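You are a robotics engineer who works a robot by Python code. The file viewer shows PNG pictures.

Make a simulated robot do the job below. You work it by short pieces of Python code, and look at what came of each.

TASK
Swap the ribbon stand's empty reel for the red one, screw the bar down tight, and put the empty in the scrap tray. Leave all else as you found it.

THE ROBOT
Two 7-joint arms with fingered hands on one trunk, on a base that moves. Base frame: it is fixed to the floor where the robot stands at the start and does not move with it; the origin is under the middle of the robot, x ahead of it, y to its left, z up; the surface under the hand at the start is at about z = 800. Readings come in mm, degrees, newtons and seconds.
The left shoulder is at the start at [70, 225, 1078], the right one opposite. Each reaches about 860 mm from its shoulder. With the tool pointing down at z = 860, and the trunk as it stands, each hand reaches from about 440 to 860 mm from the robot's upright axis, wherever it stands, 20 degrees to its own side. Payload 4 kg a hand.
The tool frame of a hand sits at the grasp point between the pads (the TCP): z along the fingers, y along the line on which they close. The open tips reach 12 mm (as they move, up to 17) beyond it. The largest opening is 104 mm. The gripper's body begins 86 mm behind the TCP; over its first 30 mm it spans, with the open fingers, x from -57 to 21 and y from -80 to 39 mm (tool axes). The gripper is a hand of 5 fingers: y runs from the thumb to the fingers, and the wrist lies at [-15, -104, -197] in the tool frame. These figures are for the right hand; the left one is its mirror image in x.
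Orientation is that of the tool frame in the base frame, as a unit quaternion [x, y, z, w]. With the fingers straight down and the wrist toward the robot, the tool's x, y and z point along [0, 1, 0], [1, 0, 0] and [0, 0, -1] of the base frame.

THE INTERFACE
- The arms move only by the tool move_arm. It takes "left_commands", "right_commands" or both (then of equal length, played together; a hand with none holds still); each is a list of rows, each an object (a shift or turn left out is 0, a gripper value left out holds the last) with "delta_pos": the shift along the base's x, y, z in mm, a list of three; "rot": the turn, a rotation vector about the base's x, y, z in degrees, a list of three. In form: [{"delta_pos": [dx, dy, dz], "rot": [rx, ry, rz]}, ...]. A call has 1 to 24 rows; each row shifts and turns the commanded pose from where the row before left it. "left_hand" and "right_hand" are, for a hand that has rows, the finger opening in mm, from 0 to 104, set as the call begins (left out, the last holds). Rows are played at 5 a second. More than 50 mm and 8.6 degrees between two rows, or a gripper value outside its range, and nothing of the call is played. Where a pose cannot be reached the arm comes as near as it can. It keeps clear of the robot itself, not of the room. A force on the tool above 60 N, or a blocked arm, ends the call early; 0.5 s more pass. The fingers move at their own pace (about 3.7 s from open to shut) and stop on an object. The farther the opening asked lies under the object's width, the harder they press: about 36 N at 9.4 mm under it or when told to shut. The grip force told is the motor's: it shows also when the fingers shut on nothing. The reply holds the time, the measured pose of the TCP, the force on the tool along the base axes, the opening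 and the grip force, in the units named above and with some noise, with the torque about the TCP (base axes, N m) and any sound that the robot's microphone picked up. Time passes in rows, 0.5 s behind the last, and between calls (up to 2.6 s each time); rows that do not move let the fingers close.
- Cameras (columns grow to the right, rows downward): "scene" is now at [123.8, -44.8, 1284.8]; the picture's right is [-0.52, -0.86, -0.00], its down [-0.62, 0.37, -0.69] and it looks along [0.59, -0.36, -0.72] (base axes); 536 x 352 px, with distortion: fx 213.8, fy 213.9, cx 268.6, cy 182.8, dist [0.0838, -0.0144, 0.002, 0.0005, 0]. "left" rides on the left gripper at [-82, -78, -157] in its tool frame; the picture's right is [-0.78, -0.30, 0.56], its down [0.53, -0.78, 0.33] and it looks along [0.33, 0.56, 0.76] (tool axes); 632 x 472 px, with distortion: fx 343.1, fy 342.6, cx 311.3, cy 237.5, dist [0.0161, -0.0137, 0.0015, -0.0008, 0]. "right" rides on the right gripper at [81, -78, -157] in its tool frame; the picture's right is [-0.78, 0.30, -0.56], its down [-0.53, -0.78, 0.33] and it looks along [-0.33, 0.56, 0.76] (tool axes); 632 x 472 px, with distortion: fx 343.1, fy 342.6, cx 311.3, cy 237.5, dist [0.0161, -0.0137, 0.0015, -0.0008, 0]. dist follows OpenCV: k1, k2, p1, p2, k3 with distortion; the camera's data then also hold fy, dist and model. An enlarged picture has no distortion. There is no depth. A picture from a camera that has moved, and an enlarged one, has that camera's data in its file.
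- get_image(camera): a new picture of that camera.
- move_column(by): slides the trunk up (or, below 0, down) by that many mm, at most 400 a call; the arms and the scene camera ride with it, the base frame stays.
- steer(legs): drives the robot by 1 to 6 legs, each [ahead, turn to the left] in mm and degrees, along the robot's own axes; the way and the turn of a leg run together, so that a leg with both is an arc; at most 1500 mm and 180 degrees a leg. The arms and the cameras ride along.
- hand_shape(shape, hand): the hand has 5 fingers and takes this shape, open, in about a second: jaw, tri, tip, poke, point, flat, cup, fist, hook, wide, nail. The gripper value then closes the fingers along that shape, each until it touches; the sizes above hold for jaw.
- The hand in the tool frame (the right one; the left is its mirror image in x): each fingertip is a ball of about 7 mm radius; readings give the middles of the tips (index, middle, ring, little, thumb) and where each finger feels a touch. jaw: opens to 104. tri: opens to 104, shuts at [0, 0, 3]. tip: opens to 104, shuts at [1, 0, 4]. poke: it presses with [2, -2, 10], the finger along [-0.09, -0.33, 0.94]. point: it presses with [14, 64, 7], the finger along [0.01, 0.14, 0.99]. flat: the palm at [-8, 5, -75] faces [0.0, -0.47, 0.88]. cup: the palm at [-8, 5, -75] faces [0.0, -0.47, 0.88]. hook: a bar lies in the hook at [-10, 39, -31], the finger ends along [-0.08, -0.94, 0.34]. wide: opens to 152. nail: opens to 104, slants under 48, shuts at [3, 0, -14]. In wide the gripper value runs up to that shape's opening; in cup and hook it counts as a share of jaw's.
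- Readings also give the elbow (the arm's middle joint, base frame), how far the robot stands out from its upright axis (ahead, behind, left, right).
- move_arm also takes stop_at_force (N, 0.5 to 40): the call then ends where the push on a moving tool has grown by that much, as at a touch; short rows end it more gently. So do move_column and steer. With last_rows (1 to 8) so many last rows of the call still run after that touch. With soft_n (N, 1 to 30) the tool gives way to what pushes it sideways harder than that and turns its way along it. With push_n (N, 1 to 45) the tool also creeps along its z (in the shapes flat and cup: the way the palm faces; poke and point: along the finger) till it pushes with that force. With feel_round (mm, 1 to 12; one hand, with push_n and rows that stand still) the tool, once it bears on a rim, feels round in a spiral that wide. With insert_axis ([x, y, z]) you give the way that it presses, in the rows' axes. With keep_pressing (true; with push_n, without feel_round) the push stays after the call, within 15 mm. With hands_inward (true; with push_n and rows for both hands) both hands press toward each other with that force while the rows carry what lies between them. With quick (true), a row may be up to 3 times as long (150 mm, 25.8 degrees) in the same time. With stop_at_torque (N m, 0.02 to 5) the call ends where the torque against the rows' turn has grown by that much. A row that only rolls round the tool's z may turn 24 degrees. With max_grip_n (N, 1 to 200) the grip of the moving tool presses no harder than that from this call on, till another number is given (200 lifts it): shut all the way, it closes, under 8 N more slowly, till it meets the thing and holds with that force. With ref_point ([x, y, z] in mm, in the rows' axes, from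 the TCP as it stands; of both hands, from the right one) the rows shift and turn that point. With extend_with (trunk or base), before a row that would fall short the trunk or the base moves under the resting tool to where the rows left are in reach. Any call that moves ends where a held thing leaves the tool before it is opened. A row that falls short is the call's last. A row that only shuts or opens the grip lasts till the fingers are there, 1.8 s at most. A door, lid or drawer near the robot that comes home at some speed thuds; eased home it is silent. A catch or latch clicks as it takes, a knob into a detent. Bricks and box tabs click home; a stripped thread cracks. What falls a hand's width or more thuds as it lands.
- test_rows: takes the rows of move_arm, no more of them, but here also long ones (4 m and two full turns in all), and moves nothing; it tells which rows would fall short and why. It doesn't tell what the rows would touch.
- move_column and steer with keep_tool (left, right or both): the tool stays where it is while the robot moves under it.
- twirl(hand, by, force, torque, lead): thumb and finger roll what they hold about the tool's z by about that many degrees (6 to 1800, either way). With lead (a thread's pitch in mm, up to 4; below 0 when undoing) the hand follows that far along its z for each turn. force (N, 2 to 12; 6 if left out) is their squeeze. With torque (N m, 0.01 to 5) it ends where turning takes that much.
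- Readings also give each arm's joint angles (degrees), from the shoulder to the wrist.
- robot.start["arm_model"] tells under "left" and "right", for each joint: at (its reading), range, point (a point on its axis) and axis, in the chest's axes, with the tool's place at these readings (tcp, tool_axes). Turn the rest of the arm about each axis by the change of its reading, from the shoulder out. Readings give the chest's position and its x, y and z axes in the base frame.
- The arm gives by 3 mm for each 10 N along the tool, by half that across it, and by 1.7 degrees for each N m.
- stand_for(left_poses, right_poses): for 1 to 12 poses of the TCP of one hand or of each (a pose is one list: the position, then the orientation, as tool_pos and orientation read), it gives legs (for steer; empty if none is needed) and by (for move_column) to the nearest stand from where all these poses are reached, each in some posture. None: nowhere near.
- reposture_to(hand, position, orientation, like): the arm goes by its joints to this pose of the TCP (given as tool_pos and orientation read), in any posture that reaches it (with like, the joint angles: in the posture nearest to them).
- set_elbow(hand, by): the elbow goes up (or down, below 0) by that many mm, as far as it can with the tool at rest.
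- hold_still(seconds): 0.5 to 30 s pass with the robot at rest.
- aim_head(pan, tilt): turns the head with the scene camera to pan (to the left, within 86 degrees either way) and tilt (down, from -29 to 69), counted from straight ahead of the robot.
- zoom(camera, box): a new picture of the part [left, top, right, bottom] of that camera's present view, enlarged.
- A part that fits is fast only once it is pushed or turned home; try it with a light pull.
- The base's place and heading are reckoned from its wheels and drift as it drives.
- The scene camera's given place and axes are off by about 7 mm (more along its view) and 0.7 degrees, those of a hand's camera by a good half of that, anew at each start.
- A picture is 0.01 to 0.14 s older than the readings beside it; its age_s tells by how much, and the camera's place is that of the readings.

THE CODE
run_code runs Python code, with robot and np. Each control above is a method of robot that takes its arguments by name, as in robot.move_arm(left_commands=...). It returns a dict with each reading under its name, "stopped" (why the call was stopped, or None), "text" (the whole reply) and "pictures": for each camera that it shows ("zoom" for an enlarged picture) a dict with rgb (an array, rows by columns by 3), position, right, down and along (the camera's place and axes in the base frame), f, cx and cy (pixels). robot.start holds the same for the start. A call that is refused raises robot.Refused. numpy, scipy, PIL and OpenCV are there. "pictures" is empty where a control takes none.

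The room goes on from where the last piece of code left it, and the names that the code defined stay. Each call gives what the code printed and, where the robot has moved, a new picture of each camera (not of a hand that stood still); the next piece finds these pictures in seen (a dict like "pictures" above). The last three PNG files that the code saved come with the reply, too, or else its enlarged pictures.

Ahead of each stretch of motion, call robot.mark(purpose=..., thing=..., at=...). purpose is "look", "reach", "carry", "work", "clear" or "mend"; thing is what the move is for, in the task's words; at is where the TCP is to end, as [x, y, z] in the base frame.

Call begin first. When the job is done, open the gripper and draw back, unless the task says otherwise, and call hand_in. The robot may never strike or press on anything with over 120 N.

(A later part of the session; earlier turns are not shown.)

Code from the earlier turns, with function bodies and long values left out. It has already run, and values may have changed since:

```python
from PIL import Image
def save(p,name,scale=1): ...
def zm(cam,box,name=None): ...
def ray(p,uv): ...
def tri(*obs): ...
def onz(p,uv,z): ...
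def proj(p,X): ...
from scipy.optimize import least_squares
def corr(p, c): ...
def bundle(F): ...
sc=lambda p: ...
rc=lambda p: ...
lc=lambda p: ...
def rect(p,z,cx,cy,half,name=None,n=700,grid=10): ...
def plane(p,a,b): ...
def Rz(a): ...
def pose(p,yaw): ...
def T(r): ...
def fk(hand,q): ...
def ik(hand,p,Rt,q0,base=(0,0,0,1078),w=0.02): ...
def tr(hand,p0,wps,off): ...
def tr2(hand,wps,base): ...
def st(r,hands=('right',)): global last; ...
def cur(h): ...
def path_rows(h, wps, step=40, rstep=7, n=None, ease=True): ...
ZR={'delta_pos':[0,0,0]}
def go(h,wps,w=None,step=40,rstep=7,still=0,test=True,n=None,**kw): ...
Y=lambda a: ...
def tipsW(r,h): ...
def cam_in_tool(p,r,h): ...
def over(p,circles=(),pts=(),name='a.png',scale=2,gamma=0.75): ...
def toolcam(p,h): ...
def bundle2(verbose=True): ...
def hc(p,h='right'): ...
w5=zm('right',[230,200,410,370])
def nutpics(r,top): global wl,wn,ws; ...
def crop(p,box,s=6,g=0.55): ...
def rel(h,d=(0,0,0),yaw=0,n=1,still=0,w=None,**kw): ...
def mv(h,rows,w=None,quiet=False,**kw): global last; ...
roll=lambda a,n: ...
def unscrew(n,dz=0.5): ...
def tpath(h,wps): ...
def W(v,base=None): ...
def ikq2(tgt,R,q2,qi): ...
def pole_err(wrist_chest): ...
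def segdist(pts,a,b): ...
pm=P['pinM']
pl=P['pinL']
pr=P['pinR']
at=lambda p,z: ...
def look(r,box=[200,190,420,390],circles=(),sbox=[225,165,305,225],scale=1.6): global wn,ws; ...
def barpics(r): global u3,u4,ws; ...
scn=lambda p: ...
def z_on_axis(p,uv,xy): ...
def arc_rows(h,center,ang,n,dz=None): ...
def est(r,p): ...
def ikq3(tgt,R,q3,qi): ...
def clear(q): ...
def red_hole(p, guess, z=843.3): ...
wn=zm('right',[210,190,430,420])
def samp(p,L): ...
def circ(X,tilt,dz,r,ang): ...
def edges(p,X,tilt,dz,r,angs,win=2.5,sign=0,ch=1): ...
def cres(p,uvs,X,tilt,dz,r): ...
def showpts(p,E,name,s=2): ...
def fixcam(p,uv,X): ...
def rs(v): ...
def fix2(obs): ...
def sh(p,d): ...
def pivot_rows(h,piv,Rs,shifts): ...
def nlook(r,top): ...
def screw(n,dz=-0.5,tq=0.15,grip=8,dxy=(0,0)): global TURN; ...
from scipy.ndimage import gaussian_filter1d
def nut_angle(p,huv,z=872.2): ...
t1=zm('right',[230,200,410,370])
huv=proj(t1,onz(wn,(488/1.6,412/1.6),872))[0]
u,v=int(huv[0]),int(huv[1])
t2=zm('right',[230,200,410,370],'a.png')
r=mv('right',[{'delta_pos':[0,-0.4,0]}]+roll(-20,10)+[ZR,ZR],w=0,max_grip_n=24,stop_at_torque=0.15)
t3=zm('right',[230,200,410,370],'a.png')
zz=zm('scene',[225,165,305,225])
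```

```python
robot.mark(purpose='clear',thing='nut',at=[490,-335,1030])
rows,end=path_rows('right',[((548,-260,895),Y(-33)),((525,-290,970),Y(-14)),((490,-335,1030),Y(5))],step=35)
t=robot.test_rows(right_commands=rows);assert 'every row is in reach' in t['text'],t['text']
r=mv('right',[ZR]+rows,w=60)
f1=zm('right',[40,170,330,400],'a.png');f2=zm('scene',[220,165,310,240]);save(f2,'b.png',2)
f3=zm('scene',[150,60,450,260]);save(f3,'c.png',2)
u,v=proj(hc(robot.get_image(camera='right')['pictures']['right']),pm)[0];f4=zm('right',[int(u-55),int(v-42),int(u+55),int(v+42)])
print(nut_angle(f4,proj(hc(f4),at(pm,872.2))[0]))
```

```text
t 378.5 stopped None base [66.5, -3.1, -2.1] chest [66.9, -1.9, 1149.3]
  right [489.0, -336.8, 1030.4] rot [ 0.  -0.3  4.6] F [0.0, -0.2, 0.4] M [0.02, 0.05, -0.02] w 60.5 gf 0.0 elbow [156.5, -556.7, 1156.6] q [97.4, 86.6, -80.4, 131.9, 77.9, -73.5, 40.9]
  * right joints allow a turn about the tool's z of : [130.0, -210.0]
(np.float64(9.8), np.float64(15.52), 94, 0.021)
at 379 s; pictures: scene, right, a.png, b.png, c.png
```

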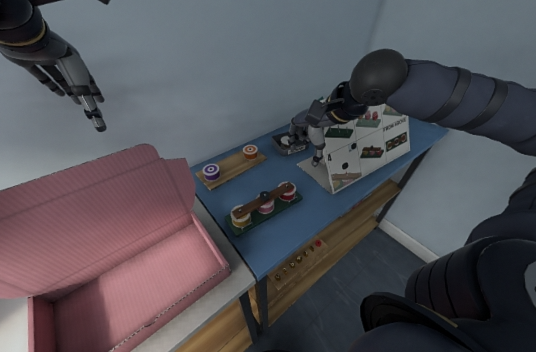

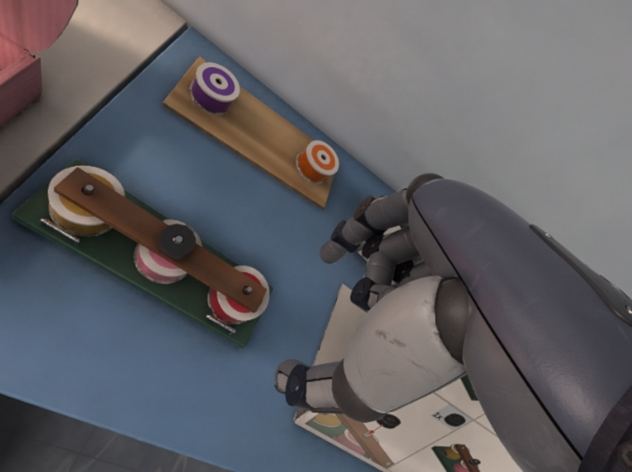

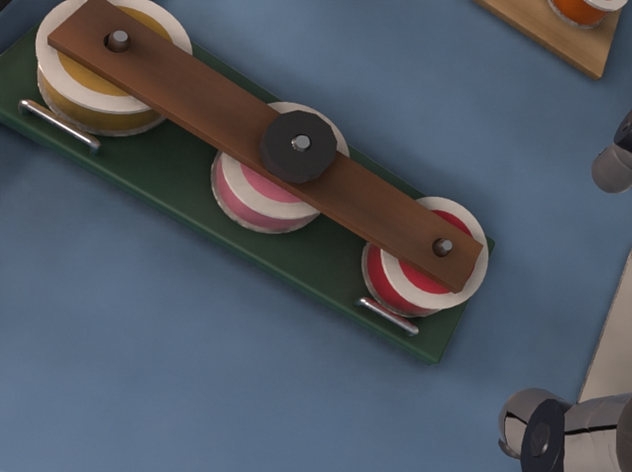

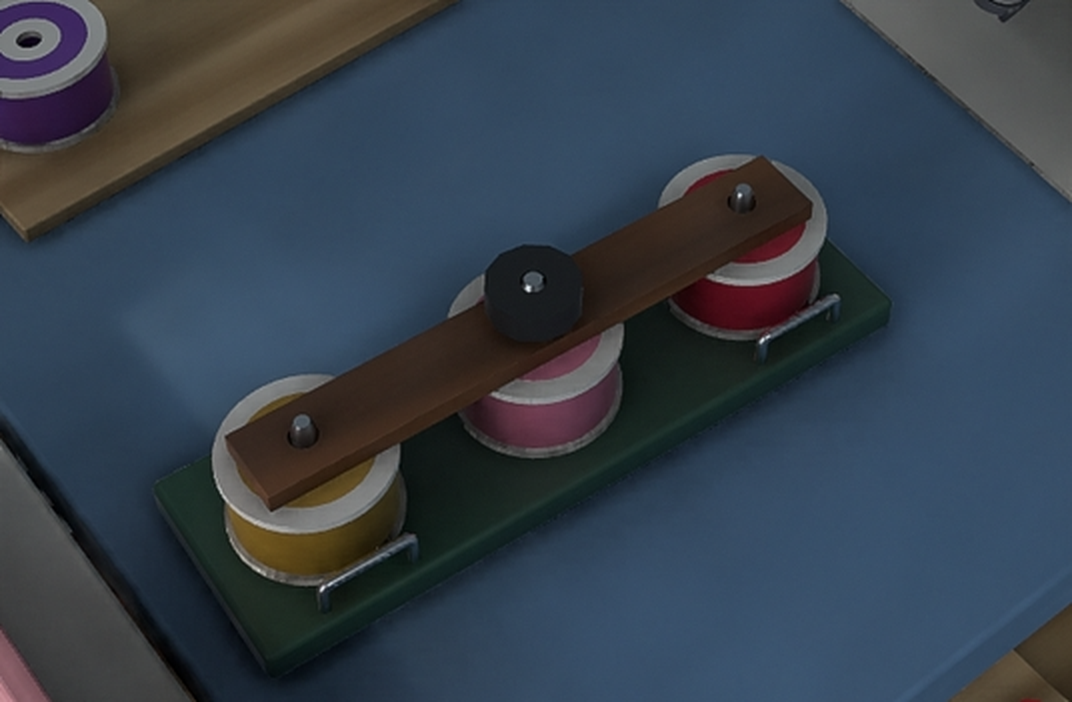

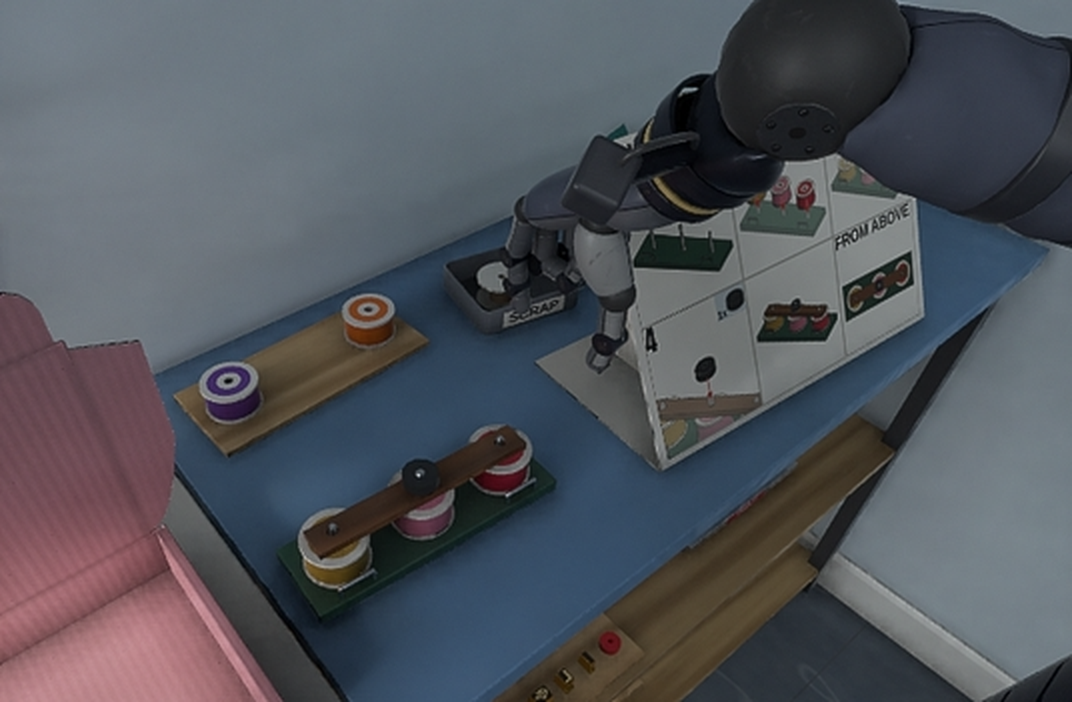

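Request:
hand_in()

```text
Handed in.
```

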